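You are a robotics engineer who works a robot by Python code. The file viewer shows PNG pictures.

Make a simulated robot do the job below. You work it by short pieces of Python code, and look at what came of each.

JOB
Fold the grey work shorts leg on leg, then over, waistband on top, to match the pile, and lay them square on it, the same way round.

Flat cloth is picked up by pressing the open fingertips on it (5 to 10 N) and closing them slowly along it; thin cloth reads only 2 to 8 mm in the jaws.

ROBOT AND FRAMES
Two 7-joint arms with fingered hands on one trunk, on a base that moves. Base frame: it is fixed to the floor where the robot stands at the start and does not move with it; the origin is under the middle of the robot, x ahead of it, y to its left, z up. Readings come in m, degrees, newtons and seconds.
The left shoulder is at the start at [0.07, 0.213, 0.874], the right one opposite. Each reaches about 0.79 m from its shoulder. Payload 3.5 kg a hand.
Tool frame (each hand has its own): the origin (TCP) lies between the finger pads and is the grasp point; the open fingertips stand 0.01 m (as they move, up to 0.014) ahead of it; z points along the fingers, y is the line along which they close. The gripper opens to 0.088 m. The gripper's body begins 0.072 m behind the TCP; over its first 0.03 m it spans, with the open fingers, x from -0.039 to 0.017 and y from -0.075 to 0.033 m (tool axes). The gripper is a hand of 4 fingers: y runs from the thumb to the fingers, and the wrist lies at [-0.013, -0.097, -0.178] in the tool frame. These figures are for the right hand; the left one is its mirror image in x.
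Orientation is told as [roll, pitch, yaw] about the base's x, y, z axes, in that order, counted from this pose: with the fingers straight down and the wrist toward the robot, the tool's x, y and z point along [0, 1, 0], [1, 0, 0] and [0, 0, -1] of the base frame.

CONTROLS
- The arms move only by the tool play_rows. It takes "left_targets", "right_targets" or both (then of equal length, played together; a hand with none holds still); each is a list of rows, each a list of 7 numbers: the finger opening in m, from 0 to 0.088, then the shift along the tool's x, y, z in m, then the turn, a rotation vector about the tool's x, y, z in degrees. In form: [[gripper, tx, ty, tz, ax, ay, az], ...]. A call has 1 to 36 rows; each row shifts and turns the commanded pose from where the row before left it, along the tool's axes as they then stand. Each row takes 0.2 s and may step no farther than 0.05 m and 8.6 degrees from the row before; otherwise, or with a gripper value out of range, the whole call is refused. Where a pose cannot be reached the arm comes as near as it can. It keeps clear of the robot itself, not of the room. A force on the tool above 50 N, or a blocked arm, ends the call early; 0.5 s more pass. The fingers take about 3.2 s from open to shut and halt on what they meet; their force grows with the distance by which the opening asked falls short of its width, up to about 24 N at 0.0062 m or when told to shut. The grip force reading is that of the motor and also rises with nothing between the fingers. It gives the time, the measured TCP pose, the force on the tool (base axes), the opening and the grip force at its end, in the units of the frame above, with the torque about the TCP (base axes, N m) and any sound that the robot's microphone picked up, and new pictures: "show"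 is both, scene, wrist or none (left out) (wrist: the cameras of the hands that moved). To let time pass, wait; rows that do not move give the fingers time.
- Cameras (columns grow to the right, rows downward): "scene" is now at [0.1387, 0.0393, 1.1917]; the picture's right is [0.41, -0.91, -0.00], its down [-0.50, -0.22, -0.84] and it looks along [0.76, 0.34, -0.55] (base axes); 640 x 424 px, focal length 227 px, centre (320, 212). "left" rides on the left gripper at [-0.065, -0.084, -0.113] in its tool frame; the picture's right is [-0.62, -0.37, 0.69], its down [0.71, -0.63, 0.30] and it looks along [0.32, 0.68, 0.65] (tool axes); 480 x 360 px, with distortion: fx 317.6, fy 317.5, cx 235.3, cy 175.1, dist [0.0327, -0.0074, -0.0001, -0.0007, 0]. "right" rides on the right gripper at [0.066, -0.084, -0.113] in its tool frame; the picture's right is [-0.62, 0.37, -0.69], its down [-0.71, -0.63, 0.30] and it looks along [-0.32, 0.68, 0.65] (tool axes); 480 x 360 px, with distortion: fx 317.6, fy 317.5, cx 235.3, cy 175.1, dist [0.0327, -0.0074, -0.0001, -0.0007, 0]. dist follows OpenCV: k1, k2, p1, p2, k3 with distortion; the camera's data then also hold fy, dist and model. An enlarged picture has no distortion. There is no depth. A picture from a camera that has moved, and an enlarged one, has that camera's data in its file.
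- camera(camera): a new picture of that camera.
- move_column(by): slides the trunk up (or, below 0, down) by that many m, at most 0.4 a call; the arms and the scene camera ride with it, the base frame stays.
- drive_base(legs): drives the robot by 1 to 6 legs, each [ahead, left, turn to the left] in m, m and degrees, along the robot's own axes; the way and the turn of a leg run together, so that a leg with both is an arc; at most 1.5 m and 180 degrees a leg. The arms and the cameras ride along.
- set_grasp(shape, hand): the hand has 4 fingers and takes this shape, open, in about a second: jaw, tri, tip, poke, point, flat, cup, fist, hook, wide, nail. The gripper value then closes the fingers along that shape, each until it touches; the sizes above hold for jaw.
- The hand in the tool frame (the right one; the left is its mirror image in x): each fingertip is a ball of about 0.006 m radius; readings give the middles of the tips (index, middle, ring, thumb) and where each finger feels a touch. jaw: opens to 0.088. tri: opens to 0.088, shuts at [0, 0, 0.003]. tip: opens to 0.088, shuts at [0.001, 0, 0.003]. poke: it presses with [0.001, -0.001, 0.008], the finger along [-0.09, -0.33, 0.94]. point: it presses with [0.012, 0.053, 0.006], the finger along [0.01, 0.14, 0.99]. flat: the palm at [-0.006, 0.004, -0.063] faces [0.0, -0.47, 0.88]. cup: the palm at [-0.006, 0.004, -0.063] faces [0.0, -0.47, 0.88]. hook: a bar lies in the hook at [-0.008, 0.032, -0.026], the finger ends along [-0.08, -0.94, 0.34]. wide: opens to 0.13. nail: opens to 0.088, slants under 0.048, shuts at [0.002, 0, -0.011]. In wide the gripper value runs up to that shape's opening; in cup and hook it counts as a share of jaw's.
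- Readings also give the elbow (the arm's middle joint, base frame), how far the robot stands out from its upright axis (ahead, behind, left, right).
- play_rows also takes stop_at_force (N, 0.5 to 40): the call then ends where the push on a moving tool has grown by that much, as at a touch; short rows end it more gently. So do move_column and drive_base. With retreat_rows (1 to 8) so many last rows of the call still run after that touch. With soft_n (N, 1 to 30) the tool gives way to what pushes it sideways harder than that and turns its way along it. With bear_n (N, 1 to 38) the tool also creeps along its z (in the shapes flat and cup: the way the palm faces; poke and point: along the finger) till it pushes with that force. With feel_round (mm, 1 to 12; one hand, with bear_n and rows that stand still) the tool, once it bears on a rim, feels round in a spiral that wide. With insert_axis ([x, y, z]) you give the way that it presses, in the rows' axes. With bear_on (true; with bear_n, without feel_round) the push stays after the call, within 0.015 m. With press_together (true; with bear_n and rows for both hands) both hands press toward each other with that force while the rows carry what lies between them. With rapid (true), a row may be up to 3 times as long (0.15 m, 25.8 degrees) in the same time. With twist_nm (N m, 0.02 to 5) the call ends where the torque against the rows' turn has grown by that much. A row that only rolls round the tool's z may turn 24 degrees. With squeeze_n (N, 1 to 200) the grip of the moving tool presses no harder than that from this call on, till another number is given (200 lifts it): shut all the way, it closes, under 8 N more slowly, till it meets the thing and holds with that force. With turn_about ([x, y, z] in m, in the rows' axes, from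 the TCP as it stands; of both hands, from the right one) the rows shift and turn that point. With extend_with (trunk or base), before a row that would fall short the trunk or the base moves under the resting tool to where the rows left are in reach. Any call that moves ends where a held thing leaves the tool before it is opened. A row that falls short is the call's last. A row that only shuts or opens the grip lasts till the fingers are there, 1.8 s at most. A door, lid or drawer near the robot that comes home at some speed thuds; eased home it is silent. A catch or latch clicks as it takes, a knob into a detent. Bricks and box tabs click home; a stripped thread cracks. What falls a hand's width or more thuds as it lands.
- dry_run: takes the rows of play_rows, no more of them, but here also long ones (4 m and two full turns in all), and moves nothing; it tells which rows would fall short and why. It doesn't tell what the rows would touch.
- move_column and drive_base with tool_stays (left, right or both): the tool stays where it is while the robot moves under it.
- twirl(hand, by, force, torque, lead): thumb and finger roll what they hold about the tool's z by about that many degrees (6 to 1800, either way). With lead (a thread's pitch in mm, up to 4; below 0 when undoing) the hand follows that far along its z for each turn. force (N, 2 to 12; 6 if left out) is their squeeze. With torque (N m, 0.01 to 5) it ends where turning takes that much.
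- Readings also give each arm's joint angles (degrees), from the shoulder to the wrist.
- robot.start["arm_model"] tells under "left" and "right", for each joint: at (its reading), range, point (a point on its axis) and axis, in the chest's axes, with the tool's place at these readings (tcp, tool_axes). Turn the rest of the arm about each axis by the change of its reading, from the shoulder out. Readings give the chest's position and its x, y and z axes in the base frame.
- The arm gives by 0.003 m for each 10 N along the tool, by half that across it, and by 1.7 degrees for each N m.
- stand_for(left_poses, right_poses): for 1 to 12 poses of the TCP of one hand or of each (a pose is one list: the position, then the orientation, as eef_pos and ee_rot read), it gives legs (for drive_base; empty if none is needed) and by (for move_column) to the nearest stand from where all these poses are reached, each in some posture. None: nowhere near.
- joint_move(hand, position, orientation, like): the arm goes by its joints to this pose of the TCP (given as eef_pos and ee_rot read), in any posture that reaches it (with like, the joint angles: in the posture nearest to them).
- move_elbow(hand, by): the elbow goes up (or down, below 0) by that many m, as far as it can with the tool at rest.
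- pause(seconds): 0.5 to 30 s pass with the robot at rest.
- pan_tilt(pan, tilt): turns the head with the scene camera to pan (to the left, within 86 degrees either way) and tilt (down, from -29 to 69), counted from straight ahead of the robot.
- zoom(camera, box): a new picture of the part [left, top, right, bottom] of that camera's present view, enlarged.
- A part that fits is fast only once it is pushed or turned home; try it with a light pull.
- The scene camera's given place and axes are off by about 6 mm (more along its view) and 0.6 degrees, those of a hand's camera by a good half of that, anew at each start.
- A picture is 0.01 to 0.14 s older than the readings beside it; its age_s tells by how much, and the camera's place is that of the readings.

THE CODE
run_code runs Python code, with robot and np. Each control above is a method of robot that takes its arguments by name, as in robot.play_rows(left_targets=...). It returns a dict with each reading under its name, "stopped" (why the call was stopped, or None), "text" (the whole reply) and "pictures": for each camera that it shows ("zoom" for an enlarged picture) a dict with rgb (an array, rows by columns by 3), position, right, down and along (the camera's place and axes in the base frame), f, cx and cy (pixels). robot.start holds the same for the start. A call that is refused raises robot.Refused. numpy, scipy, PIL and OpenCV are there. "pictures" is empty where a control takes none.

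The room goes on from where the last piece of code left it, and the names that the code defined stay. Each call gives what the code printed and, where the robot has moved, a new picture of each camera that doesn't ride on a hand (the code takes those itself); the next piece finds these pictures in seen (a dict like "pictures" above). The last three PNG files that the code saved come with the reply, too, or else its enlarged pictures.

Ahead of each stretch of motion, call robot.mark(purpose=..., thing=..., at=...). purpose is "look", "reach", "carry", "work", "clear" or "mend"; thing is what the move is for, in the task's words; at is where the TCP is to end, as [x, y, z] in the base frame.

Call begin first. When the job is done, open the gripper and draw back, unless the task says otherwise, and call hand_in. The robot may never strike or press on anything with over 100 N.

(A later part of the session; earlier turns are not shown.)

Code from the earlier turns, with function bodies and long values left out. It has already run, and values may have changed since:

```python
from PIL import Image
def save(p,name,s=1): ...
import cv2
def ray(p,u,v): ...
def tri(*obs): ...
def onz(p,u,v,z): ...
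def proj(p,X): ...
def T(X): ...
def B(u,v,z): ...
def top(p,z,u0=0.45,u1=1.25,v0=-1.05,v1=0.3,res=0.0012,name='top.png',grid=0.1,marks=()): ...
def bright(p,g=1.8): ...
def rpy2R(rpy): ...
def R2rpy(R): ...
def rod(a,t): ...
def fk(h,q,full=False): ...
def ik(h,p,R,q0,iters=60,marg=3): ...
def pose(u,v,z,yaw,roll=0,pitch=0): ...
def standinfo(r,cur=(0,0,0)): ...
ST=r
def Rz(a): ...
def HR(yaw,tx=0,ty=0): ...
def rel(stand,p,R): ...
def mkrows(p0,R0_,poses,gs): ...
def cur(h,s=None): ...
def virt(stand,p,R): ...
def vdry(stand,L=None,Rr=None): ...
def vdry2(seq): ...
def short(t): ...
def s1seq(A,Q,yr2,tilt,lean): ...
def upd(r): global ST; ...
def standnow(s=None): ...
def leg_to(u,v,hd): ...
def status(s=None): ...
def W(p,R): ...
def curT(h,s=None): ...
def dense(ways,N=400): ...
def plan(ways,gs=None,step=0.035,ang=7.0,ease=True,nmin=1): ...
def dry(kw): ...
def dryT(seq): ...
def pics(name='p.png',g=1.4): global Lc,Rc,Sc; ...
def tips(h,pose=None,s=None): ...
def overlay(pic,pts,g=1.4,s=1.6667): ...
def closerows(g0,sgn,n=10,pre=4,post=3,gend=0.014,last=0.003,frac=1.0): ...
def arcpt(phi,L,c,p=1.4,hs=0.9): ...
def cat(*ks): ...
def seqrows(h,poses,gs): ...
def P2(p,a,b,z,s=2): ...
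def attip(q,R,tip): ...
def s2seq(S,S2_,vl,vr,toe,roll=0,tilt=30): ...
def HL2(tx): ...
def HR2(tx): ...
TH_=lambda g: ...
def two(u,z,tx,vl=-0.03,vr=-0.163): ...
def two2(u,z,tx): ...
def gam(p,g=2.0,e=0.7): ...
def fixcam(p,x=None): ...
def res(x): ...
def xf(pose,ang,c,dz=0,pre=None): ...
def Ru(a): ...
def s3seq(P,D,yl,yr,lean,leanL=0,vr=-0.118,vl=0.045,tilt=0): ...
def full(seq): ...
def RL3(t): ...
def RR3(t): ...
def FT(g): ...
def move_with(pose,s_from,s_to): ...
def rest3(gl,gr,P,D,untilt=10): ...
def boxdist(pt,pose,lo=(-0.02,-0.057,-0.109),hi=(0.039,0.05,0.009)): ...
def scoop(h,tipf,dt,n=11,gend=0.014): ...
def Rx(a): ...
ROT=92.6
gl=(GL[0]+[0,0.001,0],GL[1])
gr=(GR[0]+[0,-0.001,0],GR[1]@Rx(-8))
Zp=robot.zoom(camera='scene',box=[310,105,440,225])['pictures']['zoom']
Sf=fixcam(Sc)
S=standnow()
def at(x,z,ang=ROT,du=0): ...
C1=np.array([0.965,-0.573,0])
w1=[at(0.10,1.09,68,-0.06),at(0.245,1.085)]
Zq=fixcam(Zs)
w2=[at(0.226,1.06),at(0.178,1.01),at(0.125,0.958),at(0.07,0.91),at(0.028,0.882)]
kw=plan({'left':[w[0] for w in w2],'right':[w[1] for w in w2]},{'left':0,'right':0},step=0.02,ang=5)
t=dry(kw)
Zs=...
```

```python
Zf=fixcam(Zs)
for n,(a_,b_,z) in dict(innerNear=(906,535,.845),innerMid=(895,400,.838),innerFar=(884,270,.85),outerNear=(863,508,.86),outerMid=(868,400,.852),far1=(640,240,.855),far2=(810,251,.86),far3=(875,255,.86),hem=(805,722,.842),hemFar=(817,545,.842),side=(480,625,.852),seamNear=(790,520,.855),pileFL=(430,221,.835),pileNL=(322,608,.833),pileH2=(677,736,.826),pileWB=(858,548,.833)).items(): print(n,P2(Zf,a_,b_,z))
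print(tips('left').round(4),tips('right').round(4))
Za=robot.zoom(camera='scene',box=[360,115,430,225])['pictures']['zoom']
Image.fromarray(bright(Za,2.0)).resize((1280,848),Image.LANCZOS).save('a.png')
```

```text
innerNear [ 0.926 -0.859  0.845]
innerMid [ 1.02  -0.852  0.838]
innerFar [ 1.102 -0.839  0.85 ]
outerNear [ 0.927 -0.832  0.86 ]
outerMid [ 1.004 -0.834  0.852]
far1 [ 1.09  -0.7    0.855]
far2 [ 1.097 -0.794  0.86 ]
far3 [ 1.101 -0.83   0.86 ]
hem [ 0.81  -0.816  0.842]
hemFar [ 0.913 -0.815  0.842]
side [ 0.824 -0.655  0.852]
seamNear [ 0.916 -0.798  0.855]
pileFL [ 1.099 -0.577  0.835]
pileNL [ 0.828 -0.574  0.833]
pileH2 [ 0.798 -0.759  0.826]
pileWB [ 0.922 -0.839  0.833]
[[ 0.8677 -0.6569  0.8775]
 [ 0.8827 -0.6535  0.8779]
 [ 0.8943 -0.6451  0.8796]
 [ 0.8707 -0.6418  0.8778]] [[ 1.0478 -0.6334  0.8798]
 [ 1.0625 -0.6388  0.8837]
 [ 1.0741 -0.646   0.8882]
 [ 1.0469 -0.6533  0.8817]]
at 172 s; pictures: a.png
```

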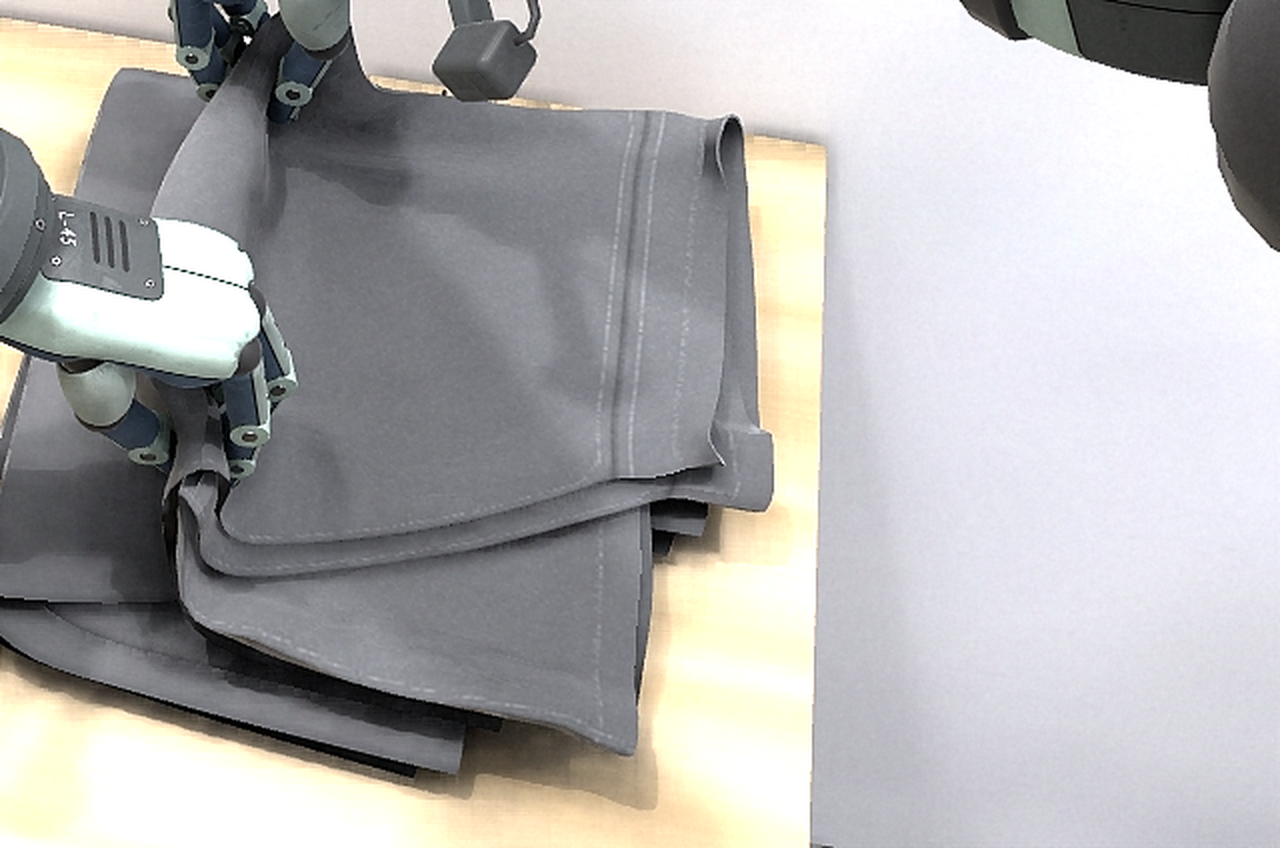

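```python
pts=[(0.02,0.875),(0.01,0.867),(0.001,0.862),(-0.003,0.861)]
PL=[at(*q)[0] for q in pts];PR=[at(*q)[1] for q in pts]
fl,fr=PL[-1],PR[-1]
gg=[0.014,0.02,0.026,0.032,0.038,0.044,0.05,0.056,0.06,0.06,0.06]
dv=[0.001,0.003,0.006,0.009,0.012,0.016,0.020,0.024,0.028,0.031,0.032]
PL2=[(fl[0]+[0,d_,0.003*i/10],fl[1]@Rx(13*min(1,(i+1)/8))) for i,d_ in enumerate(dv)]
PR2=[(fr[0]+[0,d_,0.003*i/10],fr[1]@Rx(-6*min(1,(i+1)/8))) for i,d_ in enumerate(dv)]
t=dry(dict(left_targets=seqrows('left',PL+PL2,[0]*4+gg),right_targets=seqrows('right',PR+PR2,[0]*4+gg)));print(t)
if t.startswith('every'):
    upd(robot.play_rows(left_targets=seqrows('left',PL,[0]*4),right_targets=seqrows('right',PR,[0]*4),show='none'));status()
    robot.mark(purpose='clear',thing='folded grey work shorts: let go on the pile',at=list(B(*PR2[-1][0])))
    upd(robot.play_rows(left_targets=seqrows('left',PL2,gg),right_targets=seqrows('right',PR2,gg),show='none'));status()
    print(tips('left').round(4),tips('right').round(4))
    pics(g=1.8)
    Zs=robot.zoom(camera='scene',box=[260,85,470,235])['pictures']['zoom']
    Image.fromarray(bright(Zs,1.9)).resize((1280,848),Image.LANCZOS).save('s.png')
```

```text
every row is in reach
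t 173.4 stopped None stand (np.float64(0.3866), np.float64(-0.6944), 11.7, 1.1254)
left tcp [ 0.8725 -0.6142  0.8614] rpy [  0.5 -12.6 -75.6] F [-0.1 -1.2  0.7] w 0.0028 gf 23.9 elb [ 0.673 -0.362  1.218] q [113.4, 12.5, 28.9, 92.1, -19.6, -20.2, -80.0]
right tcp [ 1.0513 -0.6131  0.8619] rpy [-9.7  4.2 81.1] F [ 0.4 -2.   1.5] w 0.0024 gf 23.6 elb [ 0.792 -0.841  1.154] q [99.1, 7.8, 51.4, 47.3, 26.7, -32.1, -98.0]
t 176.2 stopped None stand (np.float64(0.3866), np.float64(-0.6944), 11.7, 1.1254)
left tcp [ 0.8712 -0.5817  0.8634] rpy [  0.2   0.1 -75.7] F [ 0.2 -0.2  0.3] w 0.0607 gf 0.1 elb [ 0.669 -0.387  1.249] q [119.8, 7.5, 25.4, 91.7, -12.0, -24.8, -76.6]
right tcp [ 1.0511 -0.5805  0.8639] rpy [-9.7 -1.7 82.1] F [ 0.1 -0.3  0.1] w 0.063 gf 0.2 elb [ 0.793 -0.836  1.143] q [96.7, 7.2, 54.3, 45.7, 21.9, -31.3, -97.2]
[[ 0.8753 -0.6183  0.8586]
 [ 0.8897 -0.614   0.8605]
 [ 0.9021 -0.6105  0.8635]
 [ 0.8624 -0.5465  0.8602]] [[ 1.0524 -0.5437  0.8606]
 [ 1.0652 -0.5461  0.8631]
 [ 1.0784 -0.5478  0.8686]
 [ 1.0467 -0.6178  0.86  ]]
at 177 s; pictures: scene, p.png, s.png
```

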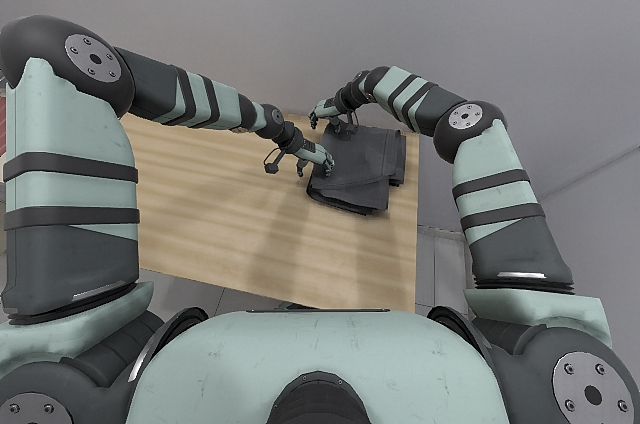

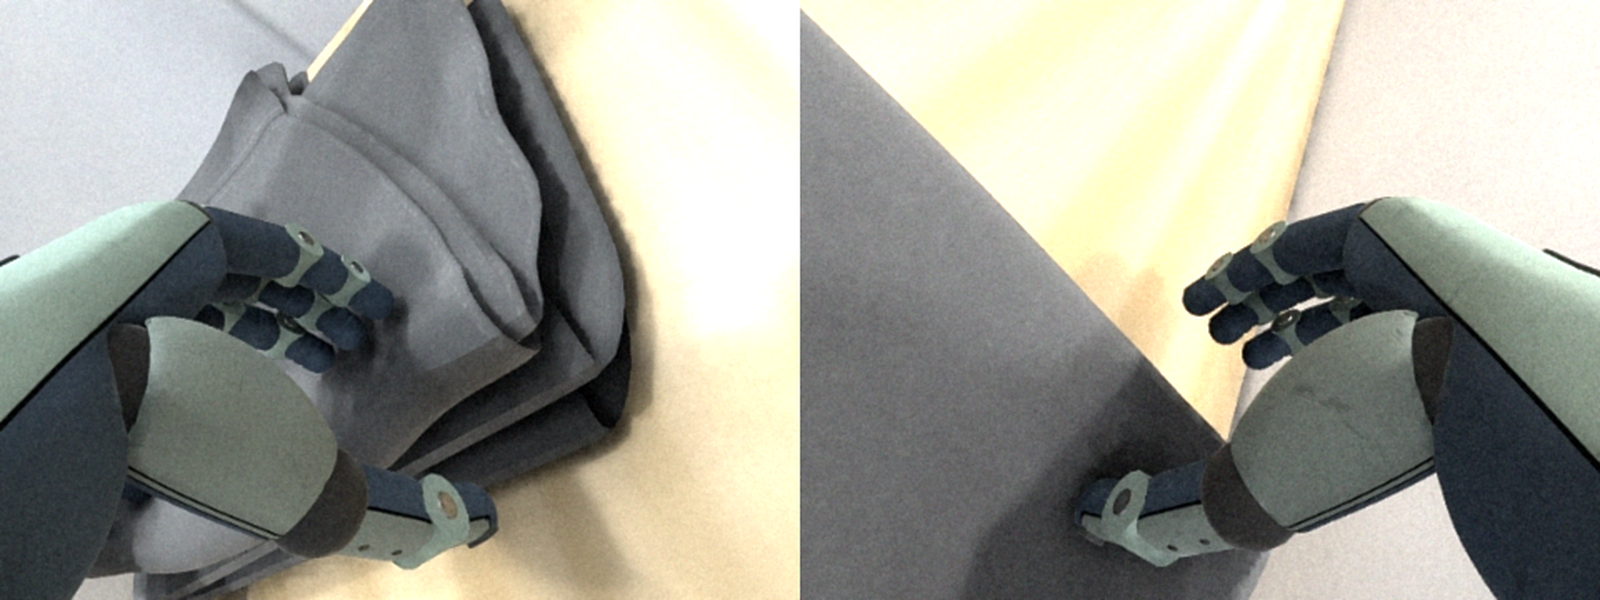

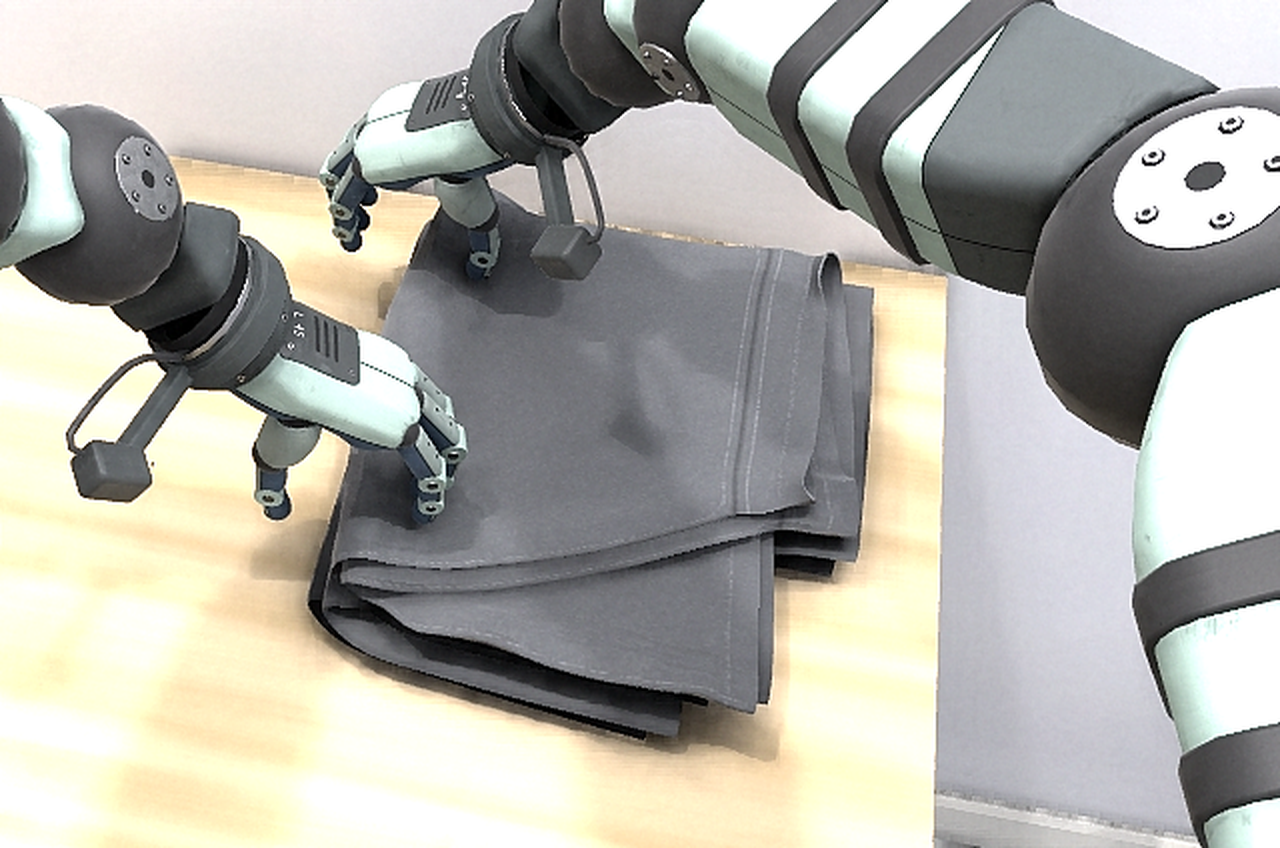

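```python
Za=robot.zoom(camera='scene',box=[305,105,375,151])['pictures']['zoom']
Image.fromarray(gam(Za,1.9,0.8)).resize((1280,848),Image.LANCZOS).save('a.png')
Zl=robot.zoom(camera='left',box=[30,240,190,360])['pictures']['zoom']
Zr=robot.zoom(camera='right',box=[160,240,320,360])['pictures']['zoom']
Image.fromarray(np.hstack([gam(Zl,1.9,0.8),gam(Zr,1.9,0.8)])).resize((1600,600),Image.LANCZOS).save('b.png')
Zf=fixcam(Zs)
for n,(a_,b_,z) in dict(foldNear=(337,566,.85),foldMid=(383,330,.85),innerNear=(853,530,.845),innerMid=(855,400,.838),innerFar=(840,265,.85),outerMid=(818,400,.852),far2=(700,242,.86),hem=(753,712,.842),hem2=(770,700,.836),pileNL=(322,608,.833),pileWB=(858,561,.833),pileFR=(874,287,.835)).items(): print(n,P2(Zf,a_,b_,z))
```

```text
foldNear [ 0.843 -0.578  0.85 ]
foldMid [ 0.998 -0.569  0.85 ]
innerNear [ 0.924 -0.832  0.845]
innerMid [ 1.015 -0.831  0.838]
innerFar [ 1.1   -0.814  0.85 ]
outerMid [ 0.998 -0.807  0.852]
far2 [ 1.09  -0.732  0.86 ]
hem [ 0.81  -0.791  0.842]
hem2 [ 0.822 -0.8    0.836]
pileNL [ 0.828 -0.573  0.833]
pileWB [ 0.914 -0.839  0.833]
pileFR [ 1.104 -0.838  0.835]
at 177 s; pictures: a.png, b.png
```

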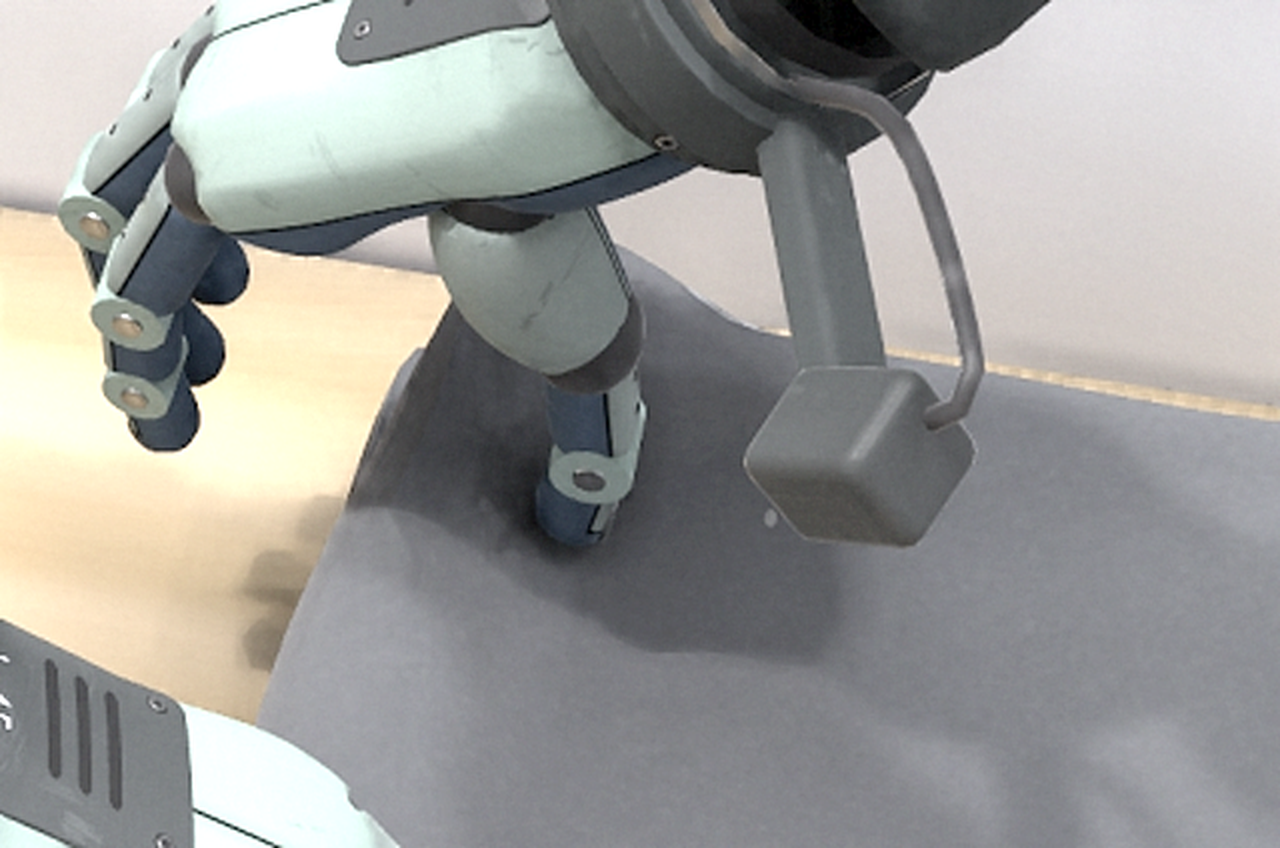

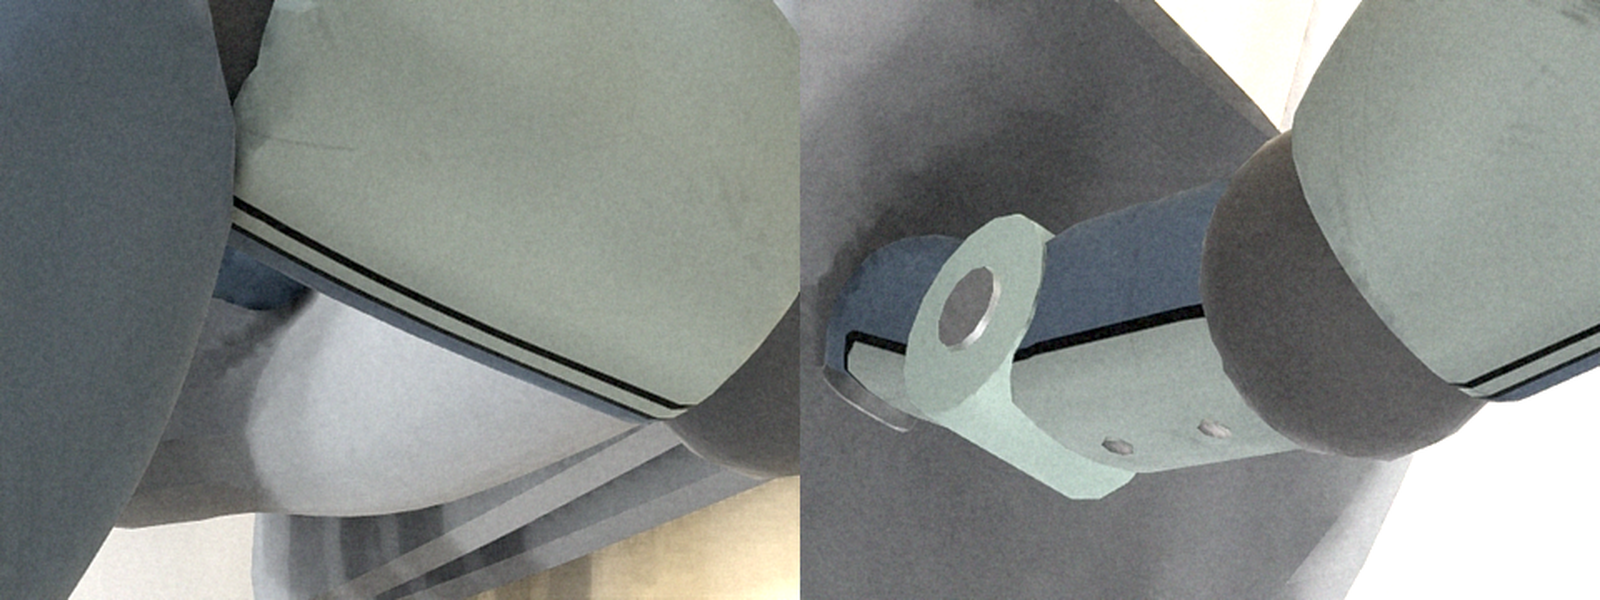

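```python
pl,Rl=curT('left');pr,Rr_=curT('right')
wl=[(pl+[0,0.003,0.03],Rl),(pl+[-0.02,0.08,0.07],Rz(8)@Rl),(pl+[-0.04,0.2,0.085],Rz(18)@Rl)]
wr=[(pr+[0,0,0.02],Rr_),(pr+[0,-0.002,0.04],Rr_),(pr+[0.0,-0.005,0.06],Rr_)]
kw=plan({'left':wl,'right':wr},{'left':0.06,'right':0.06},step=0.03);t=dry(kw);print(t)
if t.startswith('every'):
    robot.mark(purpose='clear',thing='folded grey work shorts on the pile',at=list(B(*wl[-1][0])))
    upd(robot.play_rows(**kw,show='none'));status()
    pics(g=1.7)
    Zs=robot.zoom(camera='scene',box=[280,100,440,225])['pictures']['zoom']
    Image.fromarray(bright(Zs,1.9)).resize((1280,848),Image.LANCZOS).save('s.png')
```

```text
every row is in reach
t 179.8 stopped None stand (np.float64(0.3866), np.float64(-0.6943), 11.7, 1.125)
left tcp [ 0.8317 -0.3817  0.9488] rpy [  0.1   0.4 -57.7] F [0.2 0.1 0.2] w 0.061 gf 0.2 elb [ 0.553 -0.284  1.309] q [142.6, 31.5, 7.4, 102.6, -8.6, -34.0, -79.9]
right tcp [ 1.0514 -0.5863  0.9236] rpy [-9.7 -1.7 82.1] F [ 0.3 -0.1  0.1] w 0.0602 gf 0.1 elb [ 0.789 -0.848  1.177] q [103.1, 9.5, 58.5, 48.8, 29.3, -33.2, -98.9]
at 180 s; pictures: scene, p.png, s.png
```

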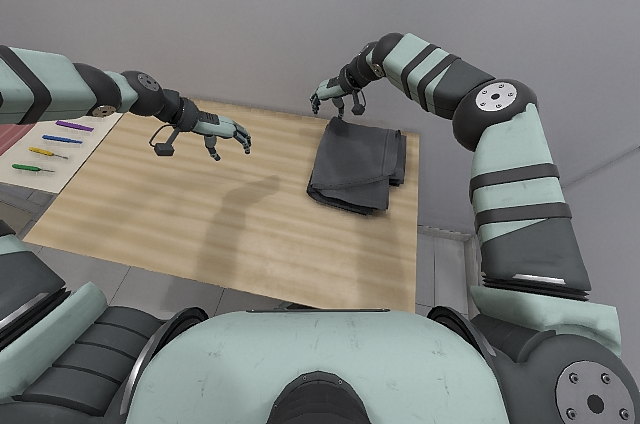

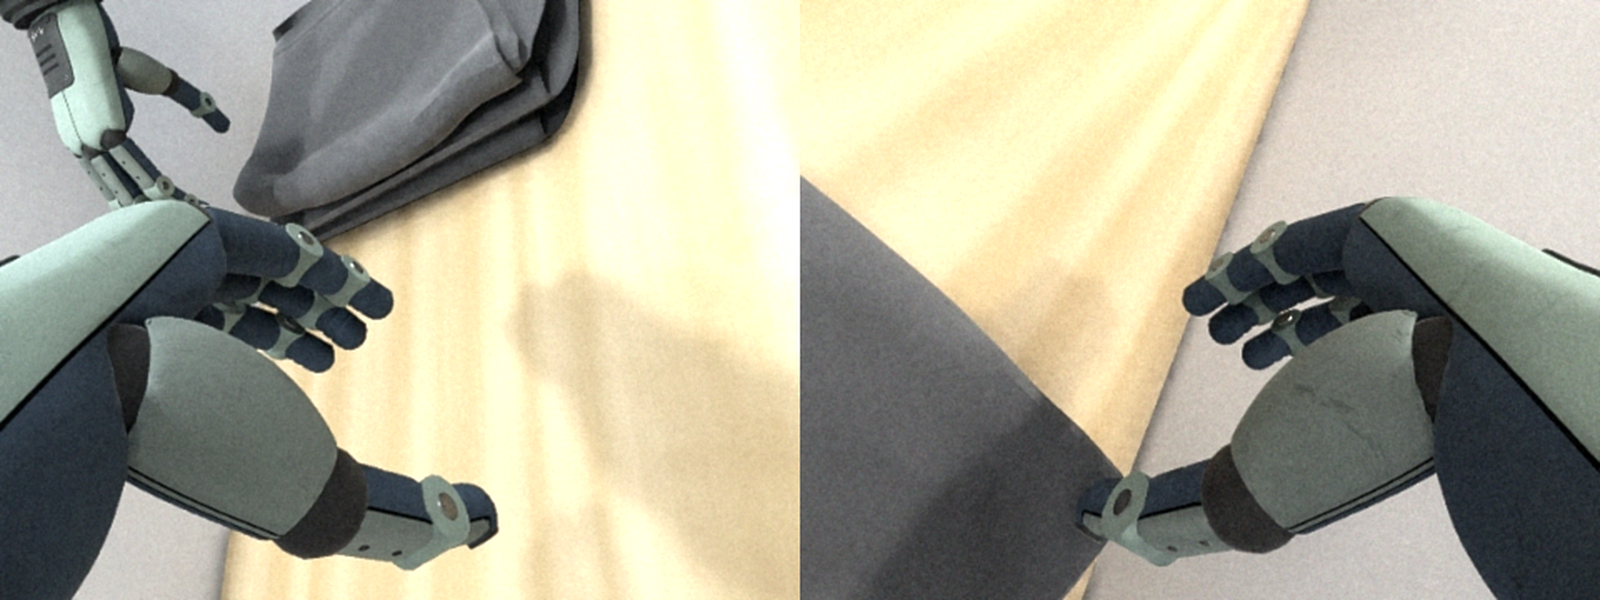

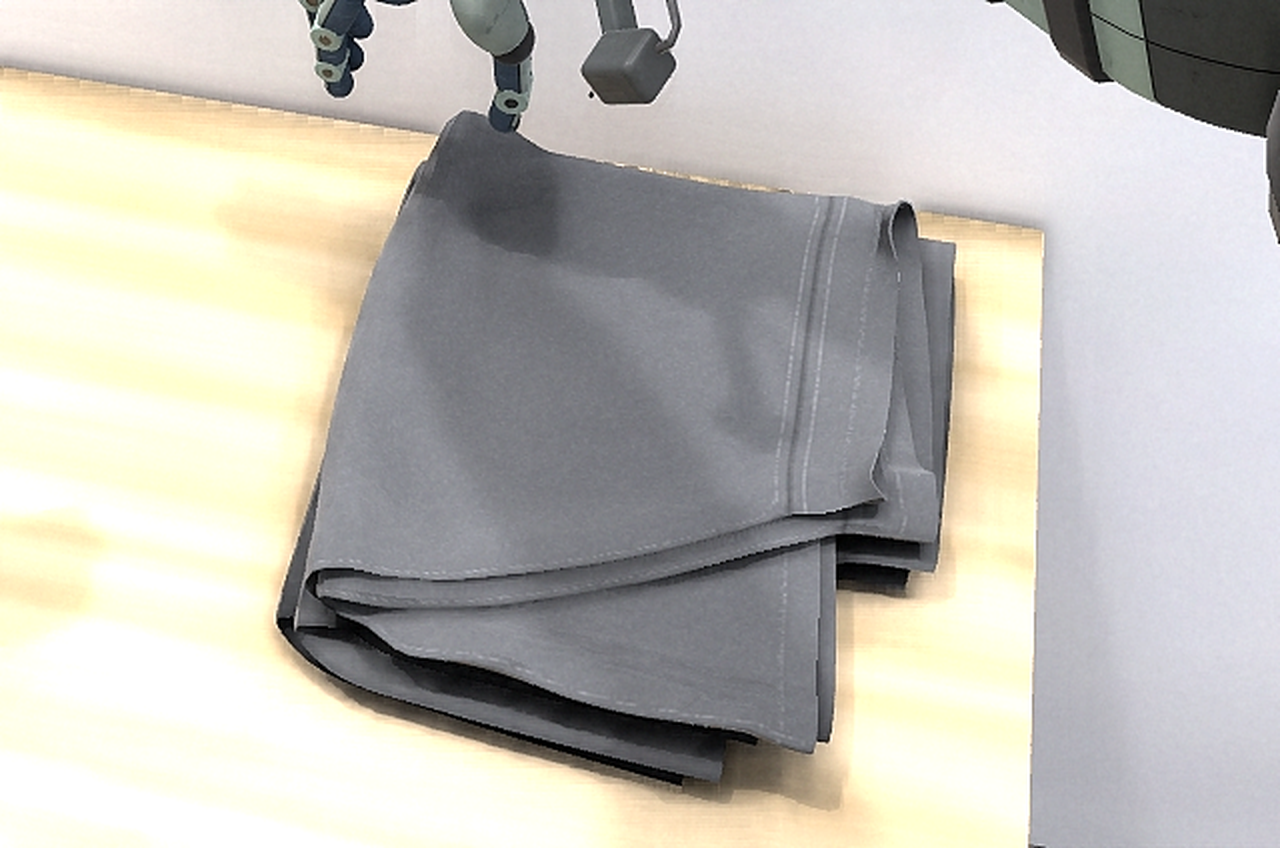

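```python
Zl=robot.zoom(camera='left',box=[120,0,360,180])['pictures']['zoom']
Image.fromarray(gam(Zl,1.7,0.85)).resize((1200,900),Image.LANCZOS).save('a.png')
Zf=fixcam(Zs);s=1.6667
for n,o in dict(corner=[(Zf,232,57),(Lc,234/s,193/s)],foldNear=[(Zf,156,287),(Lc,521/s,80/s)],pileNL=[(Zf,148,313),(Lc,548/s,100/s)],wbFar=[(Zf,452,101),(Lc,274/s,32/s)]).items():
    x,e=tri(*o);print(n,T(x).round(3),e)
im=top(dict(Zf,rgb=bright(Zs,1.8)),0.85,u0=0.76,u1=1.16,v0=-0.9,v1=-0.52,res=0.0005,grid=0.05,name=None)
pile=np.array([(1.10,-0.577),(1.102,-0.837),(0.915,-0.84),(0.905,-0.772),(0.817,-0.771),(0.80,-0.757),(0.812,-0.61),(0.829,-0.573)])
cv2.polylines(im,[np.array([[(-0.52-v)/0.0005,(1.16-u)/0.0005] for u,v in pile]).astype(np.int32)],True,(255,0,0),1)
Image.fromarray(im).save('top.png')
```

```text
corner [ 1.086 -0.596  0.883] [0.0023, 0.0023]
foldNear [ 0.842 -0.578  0.848] [0.0029, 0.0029]
pileNL [ 0.833 -0.574  0.826] [0.0011, 0.0011]
wbFar [ 1.096 -0.805  0.863] [0.0012, 0.0012]
at 180 s; pictures: a.png, top.png
```

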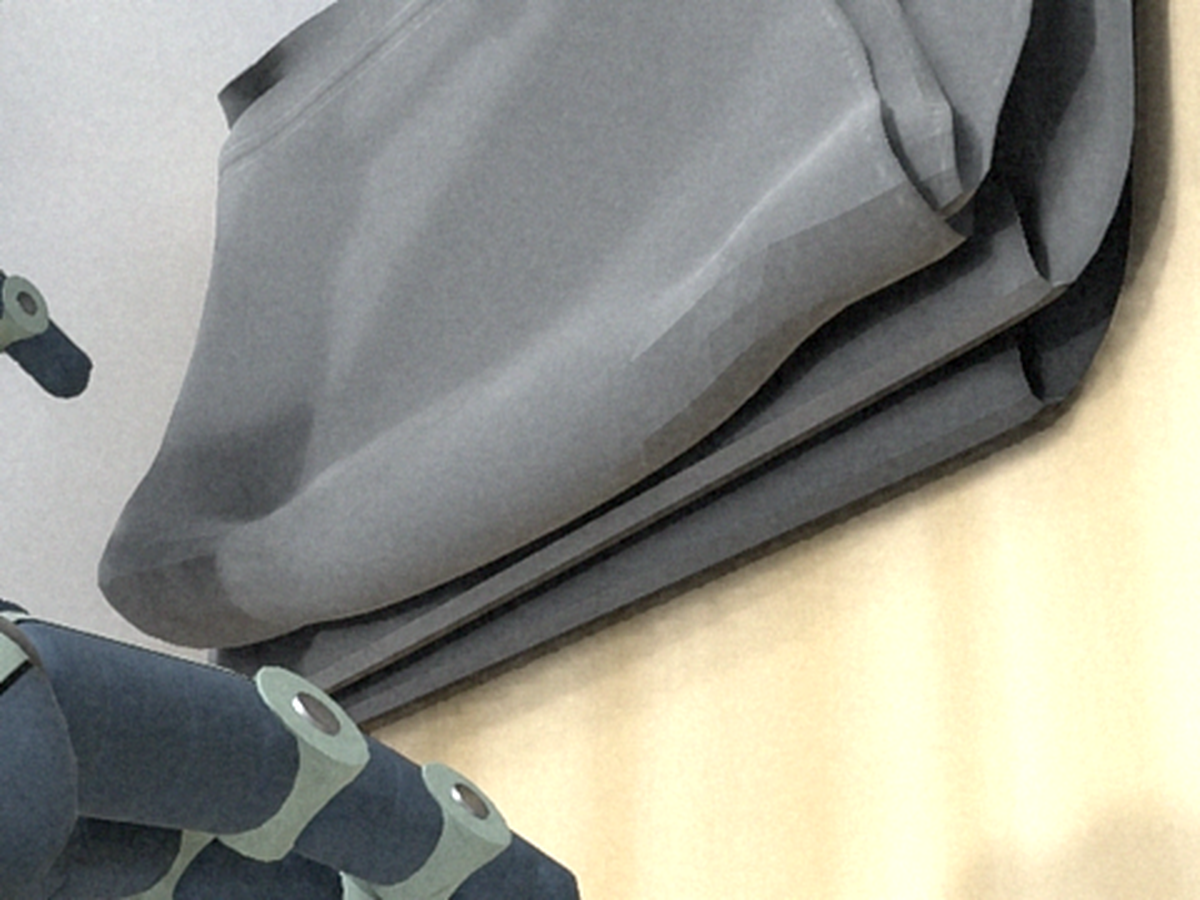

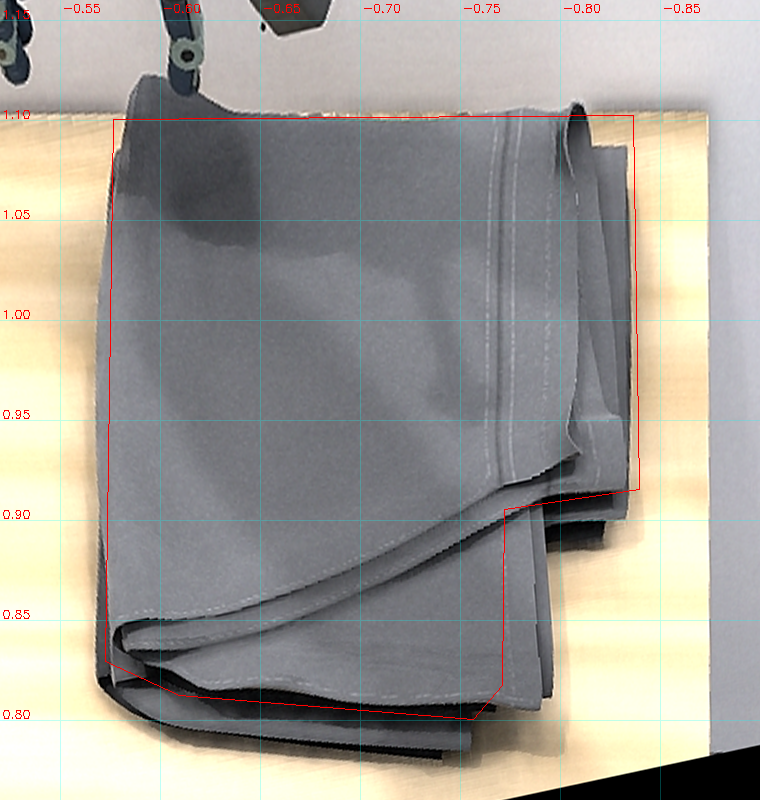

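```python
Rp=HR(76,0,-15);tt=TH_(0.06)
w=[attip(q,Rp,tt) for q in [(1.076,-0.608,0.905),(1.081,-0.599,0.878),(1.083,-0.59,0.857)]]
w2=[attip((1.083,-0.59,0.9),Rp,tt),((0.98,-0.62,0.98),HR(58,0,-6)),((0.84,-0.74,1.02),HR(35))]
S=standnow();t=dryT([(S,None,q) for q in w+w2]);print(t)
if t.startswith('every'):
    robot.mark(purpose='work',thing='folded grey work shorts: pat the raised corner flat',at=list(B(*w[-1][0])))
    kw=plan({'right':w},{'right':0.06},step=0.012,ang=4);kw['right_targets']+=[[0.06,0,0,0,0,0,0]]*2
    upd(robot.play_rows(**kw,show='none'));status()
    Zl=robot.zoom(camera='left',box=[100,0,340,180])['pictures']['zoom'];Image.fromarray(gam(Zl,1.7,0.85)).resize((1200,900),Image.LANCZOS).save('b.png')
    robot.mark(purpose='clear',thing='folded grey work shorts on the pile',at=list(B(*w2[-1][0])))
    kw=plan({'right':w2},{'right':[0.06,0.06,0.08,0.088]},step=0.03,ang=6)
    kw['left_targets']=[[0.088,0,0,0,0,0,0]]*len(kw['right_targets'])
    print(dry(kw))
    upd(robot.play_rows(**kw,show='none'));status()
    Zl=robot.zoom(camera='left',box=[100,0,340,180])['pictures']['zoom'];Image.fromarray(gam(Zl,1.7,0.85)).resize((1200,900),Image.LANCZOS).save('a.png')
    Zs=robot.zoom(camera='scene',box=[280,100,440,225])['pictures']['zoom']
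    Image.fromarray(bright(Zs,1.9)).resize((1280,848),Image.LANCZOS).save('s.png')
```

```text
every row is in reach
t 182.7 stopped None stand (np.float64(0.3866), np.float64(-0.6943), 11.7, 1.1254)
left tcp [ 0.8319 -0.382   0.9486] rpy [  0.1   0.4 -57.7] F [ 0.1 -0.2  0.3] w 0.061 gf 0.0 elb [ 0.554 -0.284  1.309] q [142.4, 31.4, 7.5, 102.6, -8.6, -33.9, -79.8]
right tcp [ 1.0907 -0.5535  0.8592] rpy [-15.    0.2  76.1] F [ 0.5 -0.2  0.6] w 0.0602 gf 0.1 elb [ 0.771 -0.768  1.096] q [89.3, -8.8, 27.0, 17.6, 1.1, -40.8, -69.4]
every row is in reach
t 186.9 stopped None stand (np.float64(0.3866), np.float64(-0.6943), 11.7, 1.1252)
left tcp [ 0.8318 -0.3827  0.9486] rpy [  0.1   0.4 -57.7] F [-0.1  0.1  0.1] w 0.0829 gf 0.1 elb [ 0.555 -0.285  1.308] q [142.2, 31.4, 7.6, 102.3, -8.6, -34.1, -79.8]
right tcp [ 0.8406 -0.7415  1.0201] rpy [ 0.   0.1 35.2] F [ 0.2 -0.2 -0.1] w 0.086 gf 0.1 elb [ 0.629 -1.001  1.366] q [162.5, 31.1, 29.3, 133.1, 27.9, -2.1, -23.8]
at 187 s; pictures: scene, b.png, a.png, s.png
```

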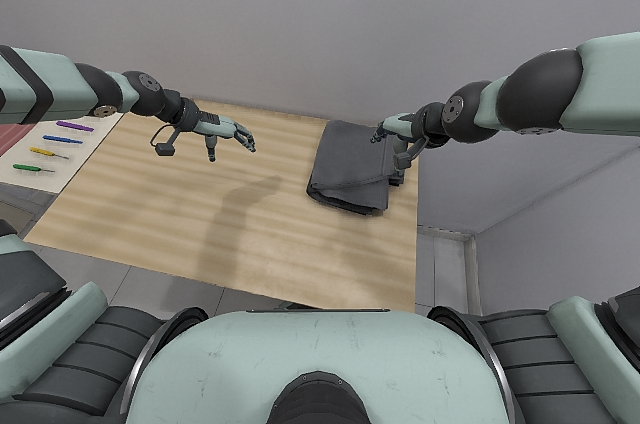

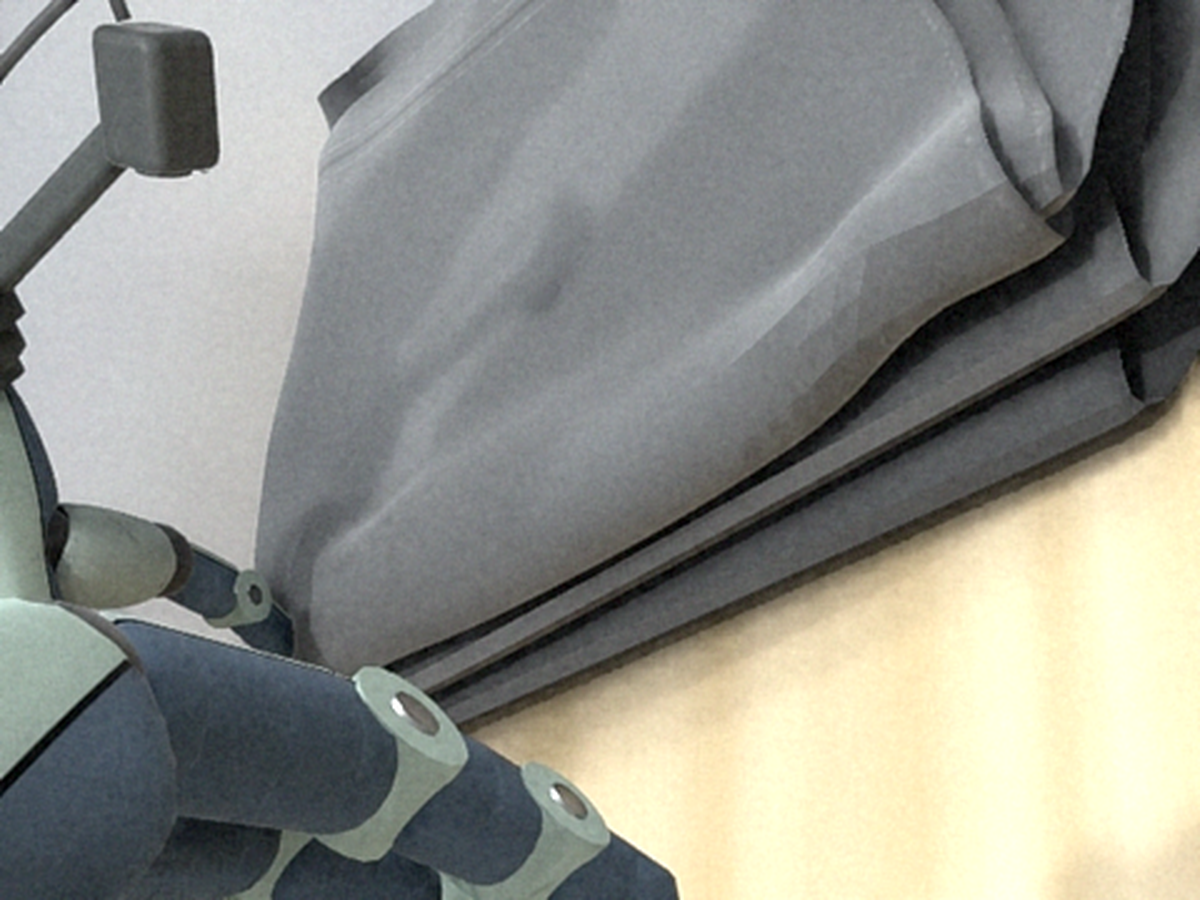

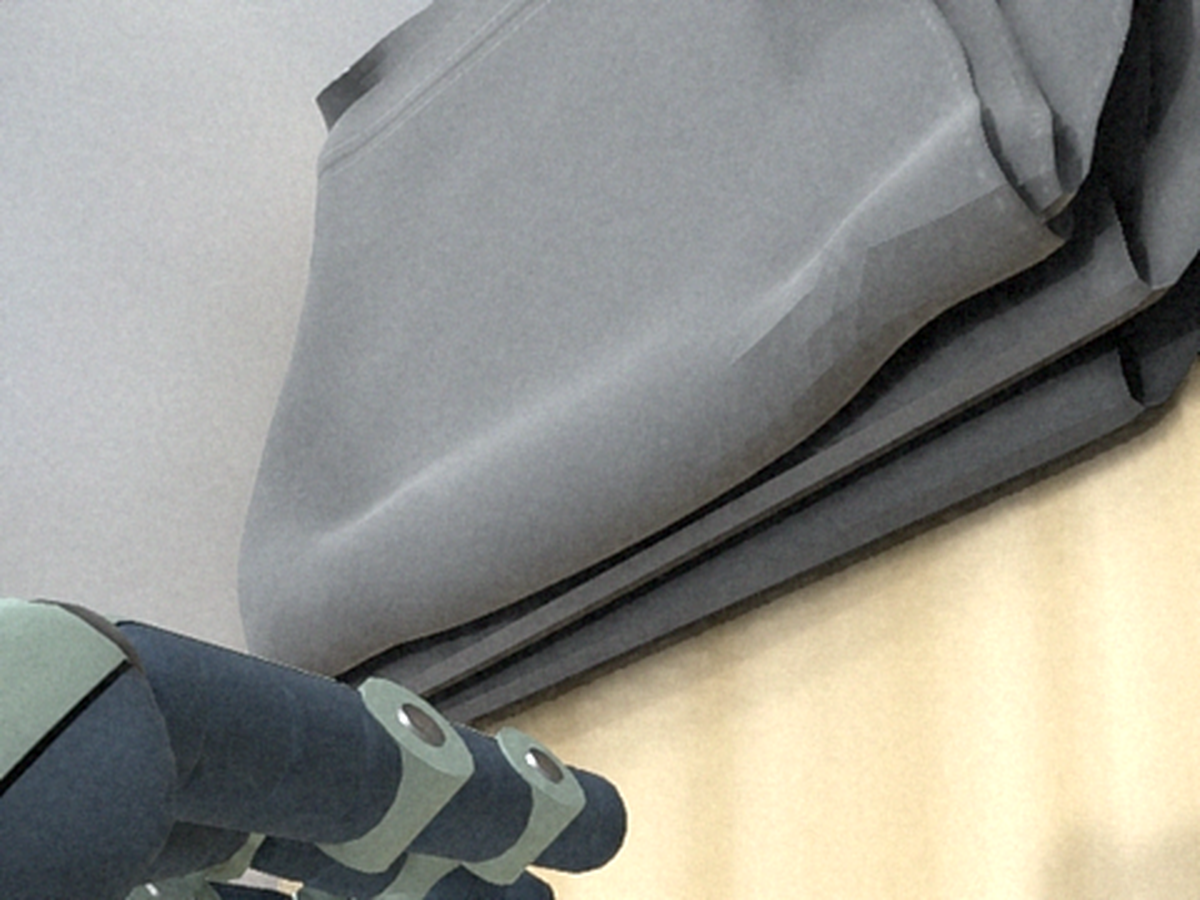

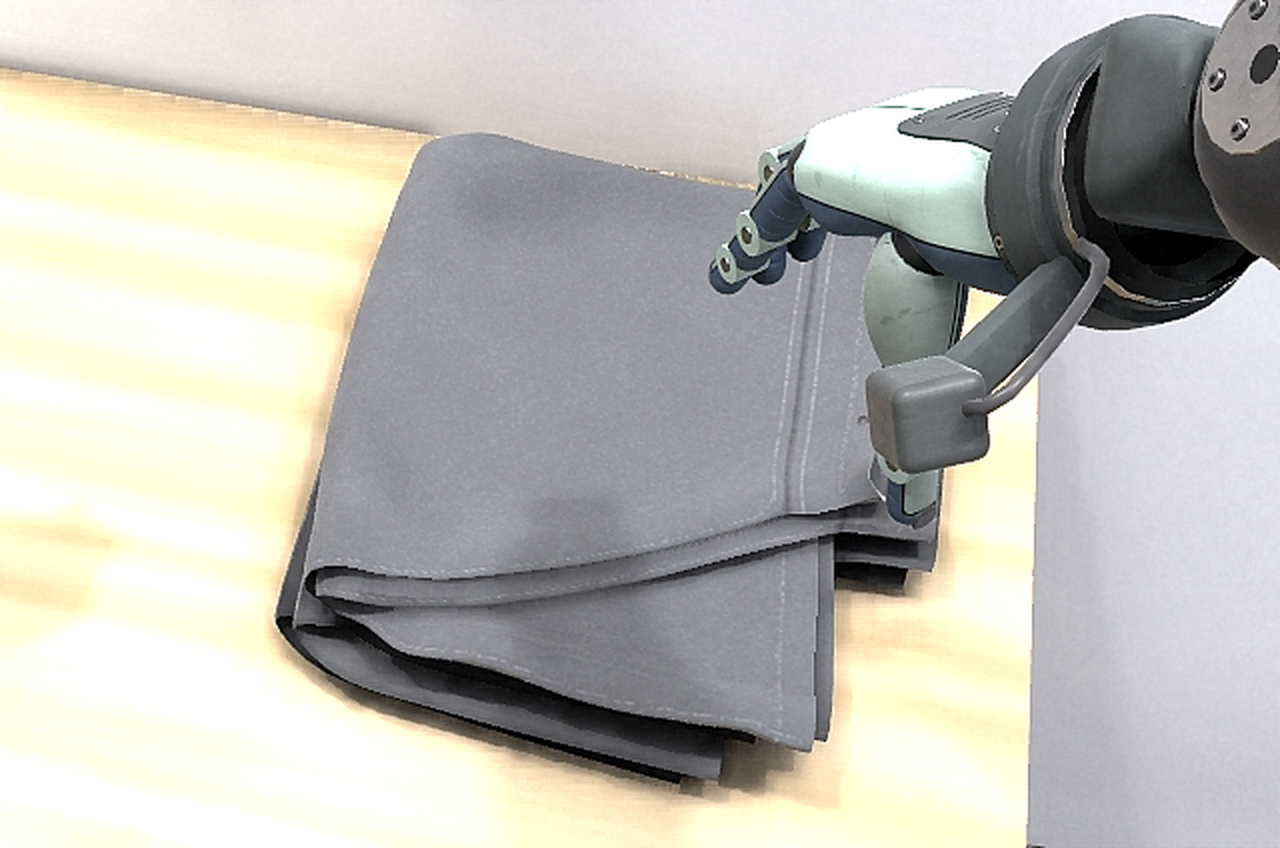

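```python
S=standnow();lg=leg_to(S[0]-0.18,S[1]+0.02,S[2])
robot.mark(purpose='clear',thing='folded grey work shorts on the pile',at=list(B(0.66,-0.72,1.02)))
upd(robot.drive_base(legs=[lg]));status()
Sc=ST['pictures']['scene'];a_,b_=proj(Sc,B(0.96,-0.7,0.85));a_=int(a_);b_=int(b_)
Zs=robot.zoom(camera='scene',box=[a_-75,b_-50,a_+75,b_+50])['pictures']['zoom']
Image.fromarray(bright(Zs,1.9)).resize((1280,848),Image.LANCZOS).save('s.png')
im=top(dict(fixcam(Zs),rgb=bright(Zs,1.8)),0.85,u0=0.76,u1=1.16,v0=-0.9,v1=-0.52,res=0.0005,grid=0.05,name=None)
cv2.polylines(im,[np.array([[(-0.52-v)/0.0005,(1.16-u)/0.0005] for u,v in pile]).astype(np.int32)],True,(255,0,0),1)
Image.fromarray(im).save('top.png')
```

```text
t 189.0 stopped None stand (np.float64(0.2105), np.float64(-0.6706), 11.9, 1.1252)
left tcp [ 0.6513 -0.3635  0.9482] rpy [  0.2   0.3 -57.7] F [ 0.1 -0.3  0.5] w 0.0829 gf 0.0 elb [ 0.374 -0.265  1.308] q [142.2, 31.5, 7.6, 102.4, -8.7, -33.8, -79.9]
right tcp [ 0.6606 -0.7221  1.0203] rpy [ 0.   0.  35.2] F [-0.3 -0.3 -0.3] w 0.086 gf 0.1 elb [ 0.449 -0.982  1.366] q [162.4, 31.1, 29.3, 133.1, 27.8, -2.1, -23.8]
at 189 s; pictures: scene, s.png, top.png
```

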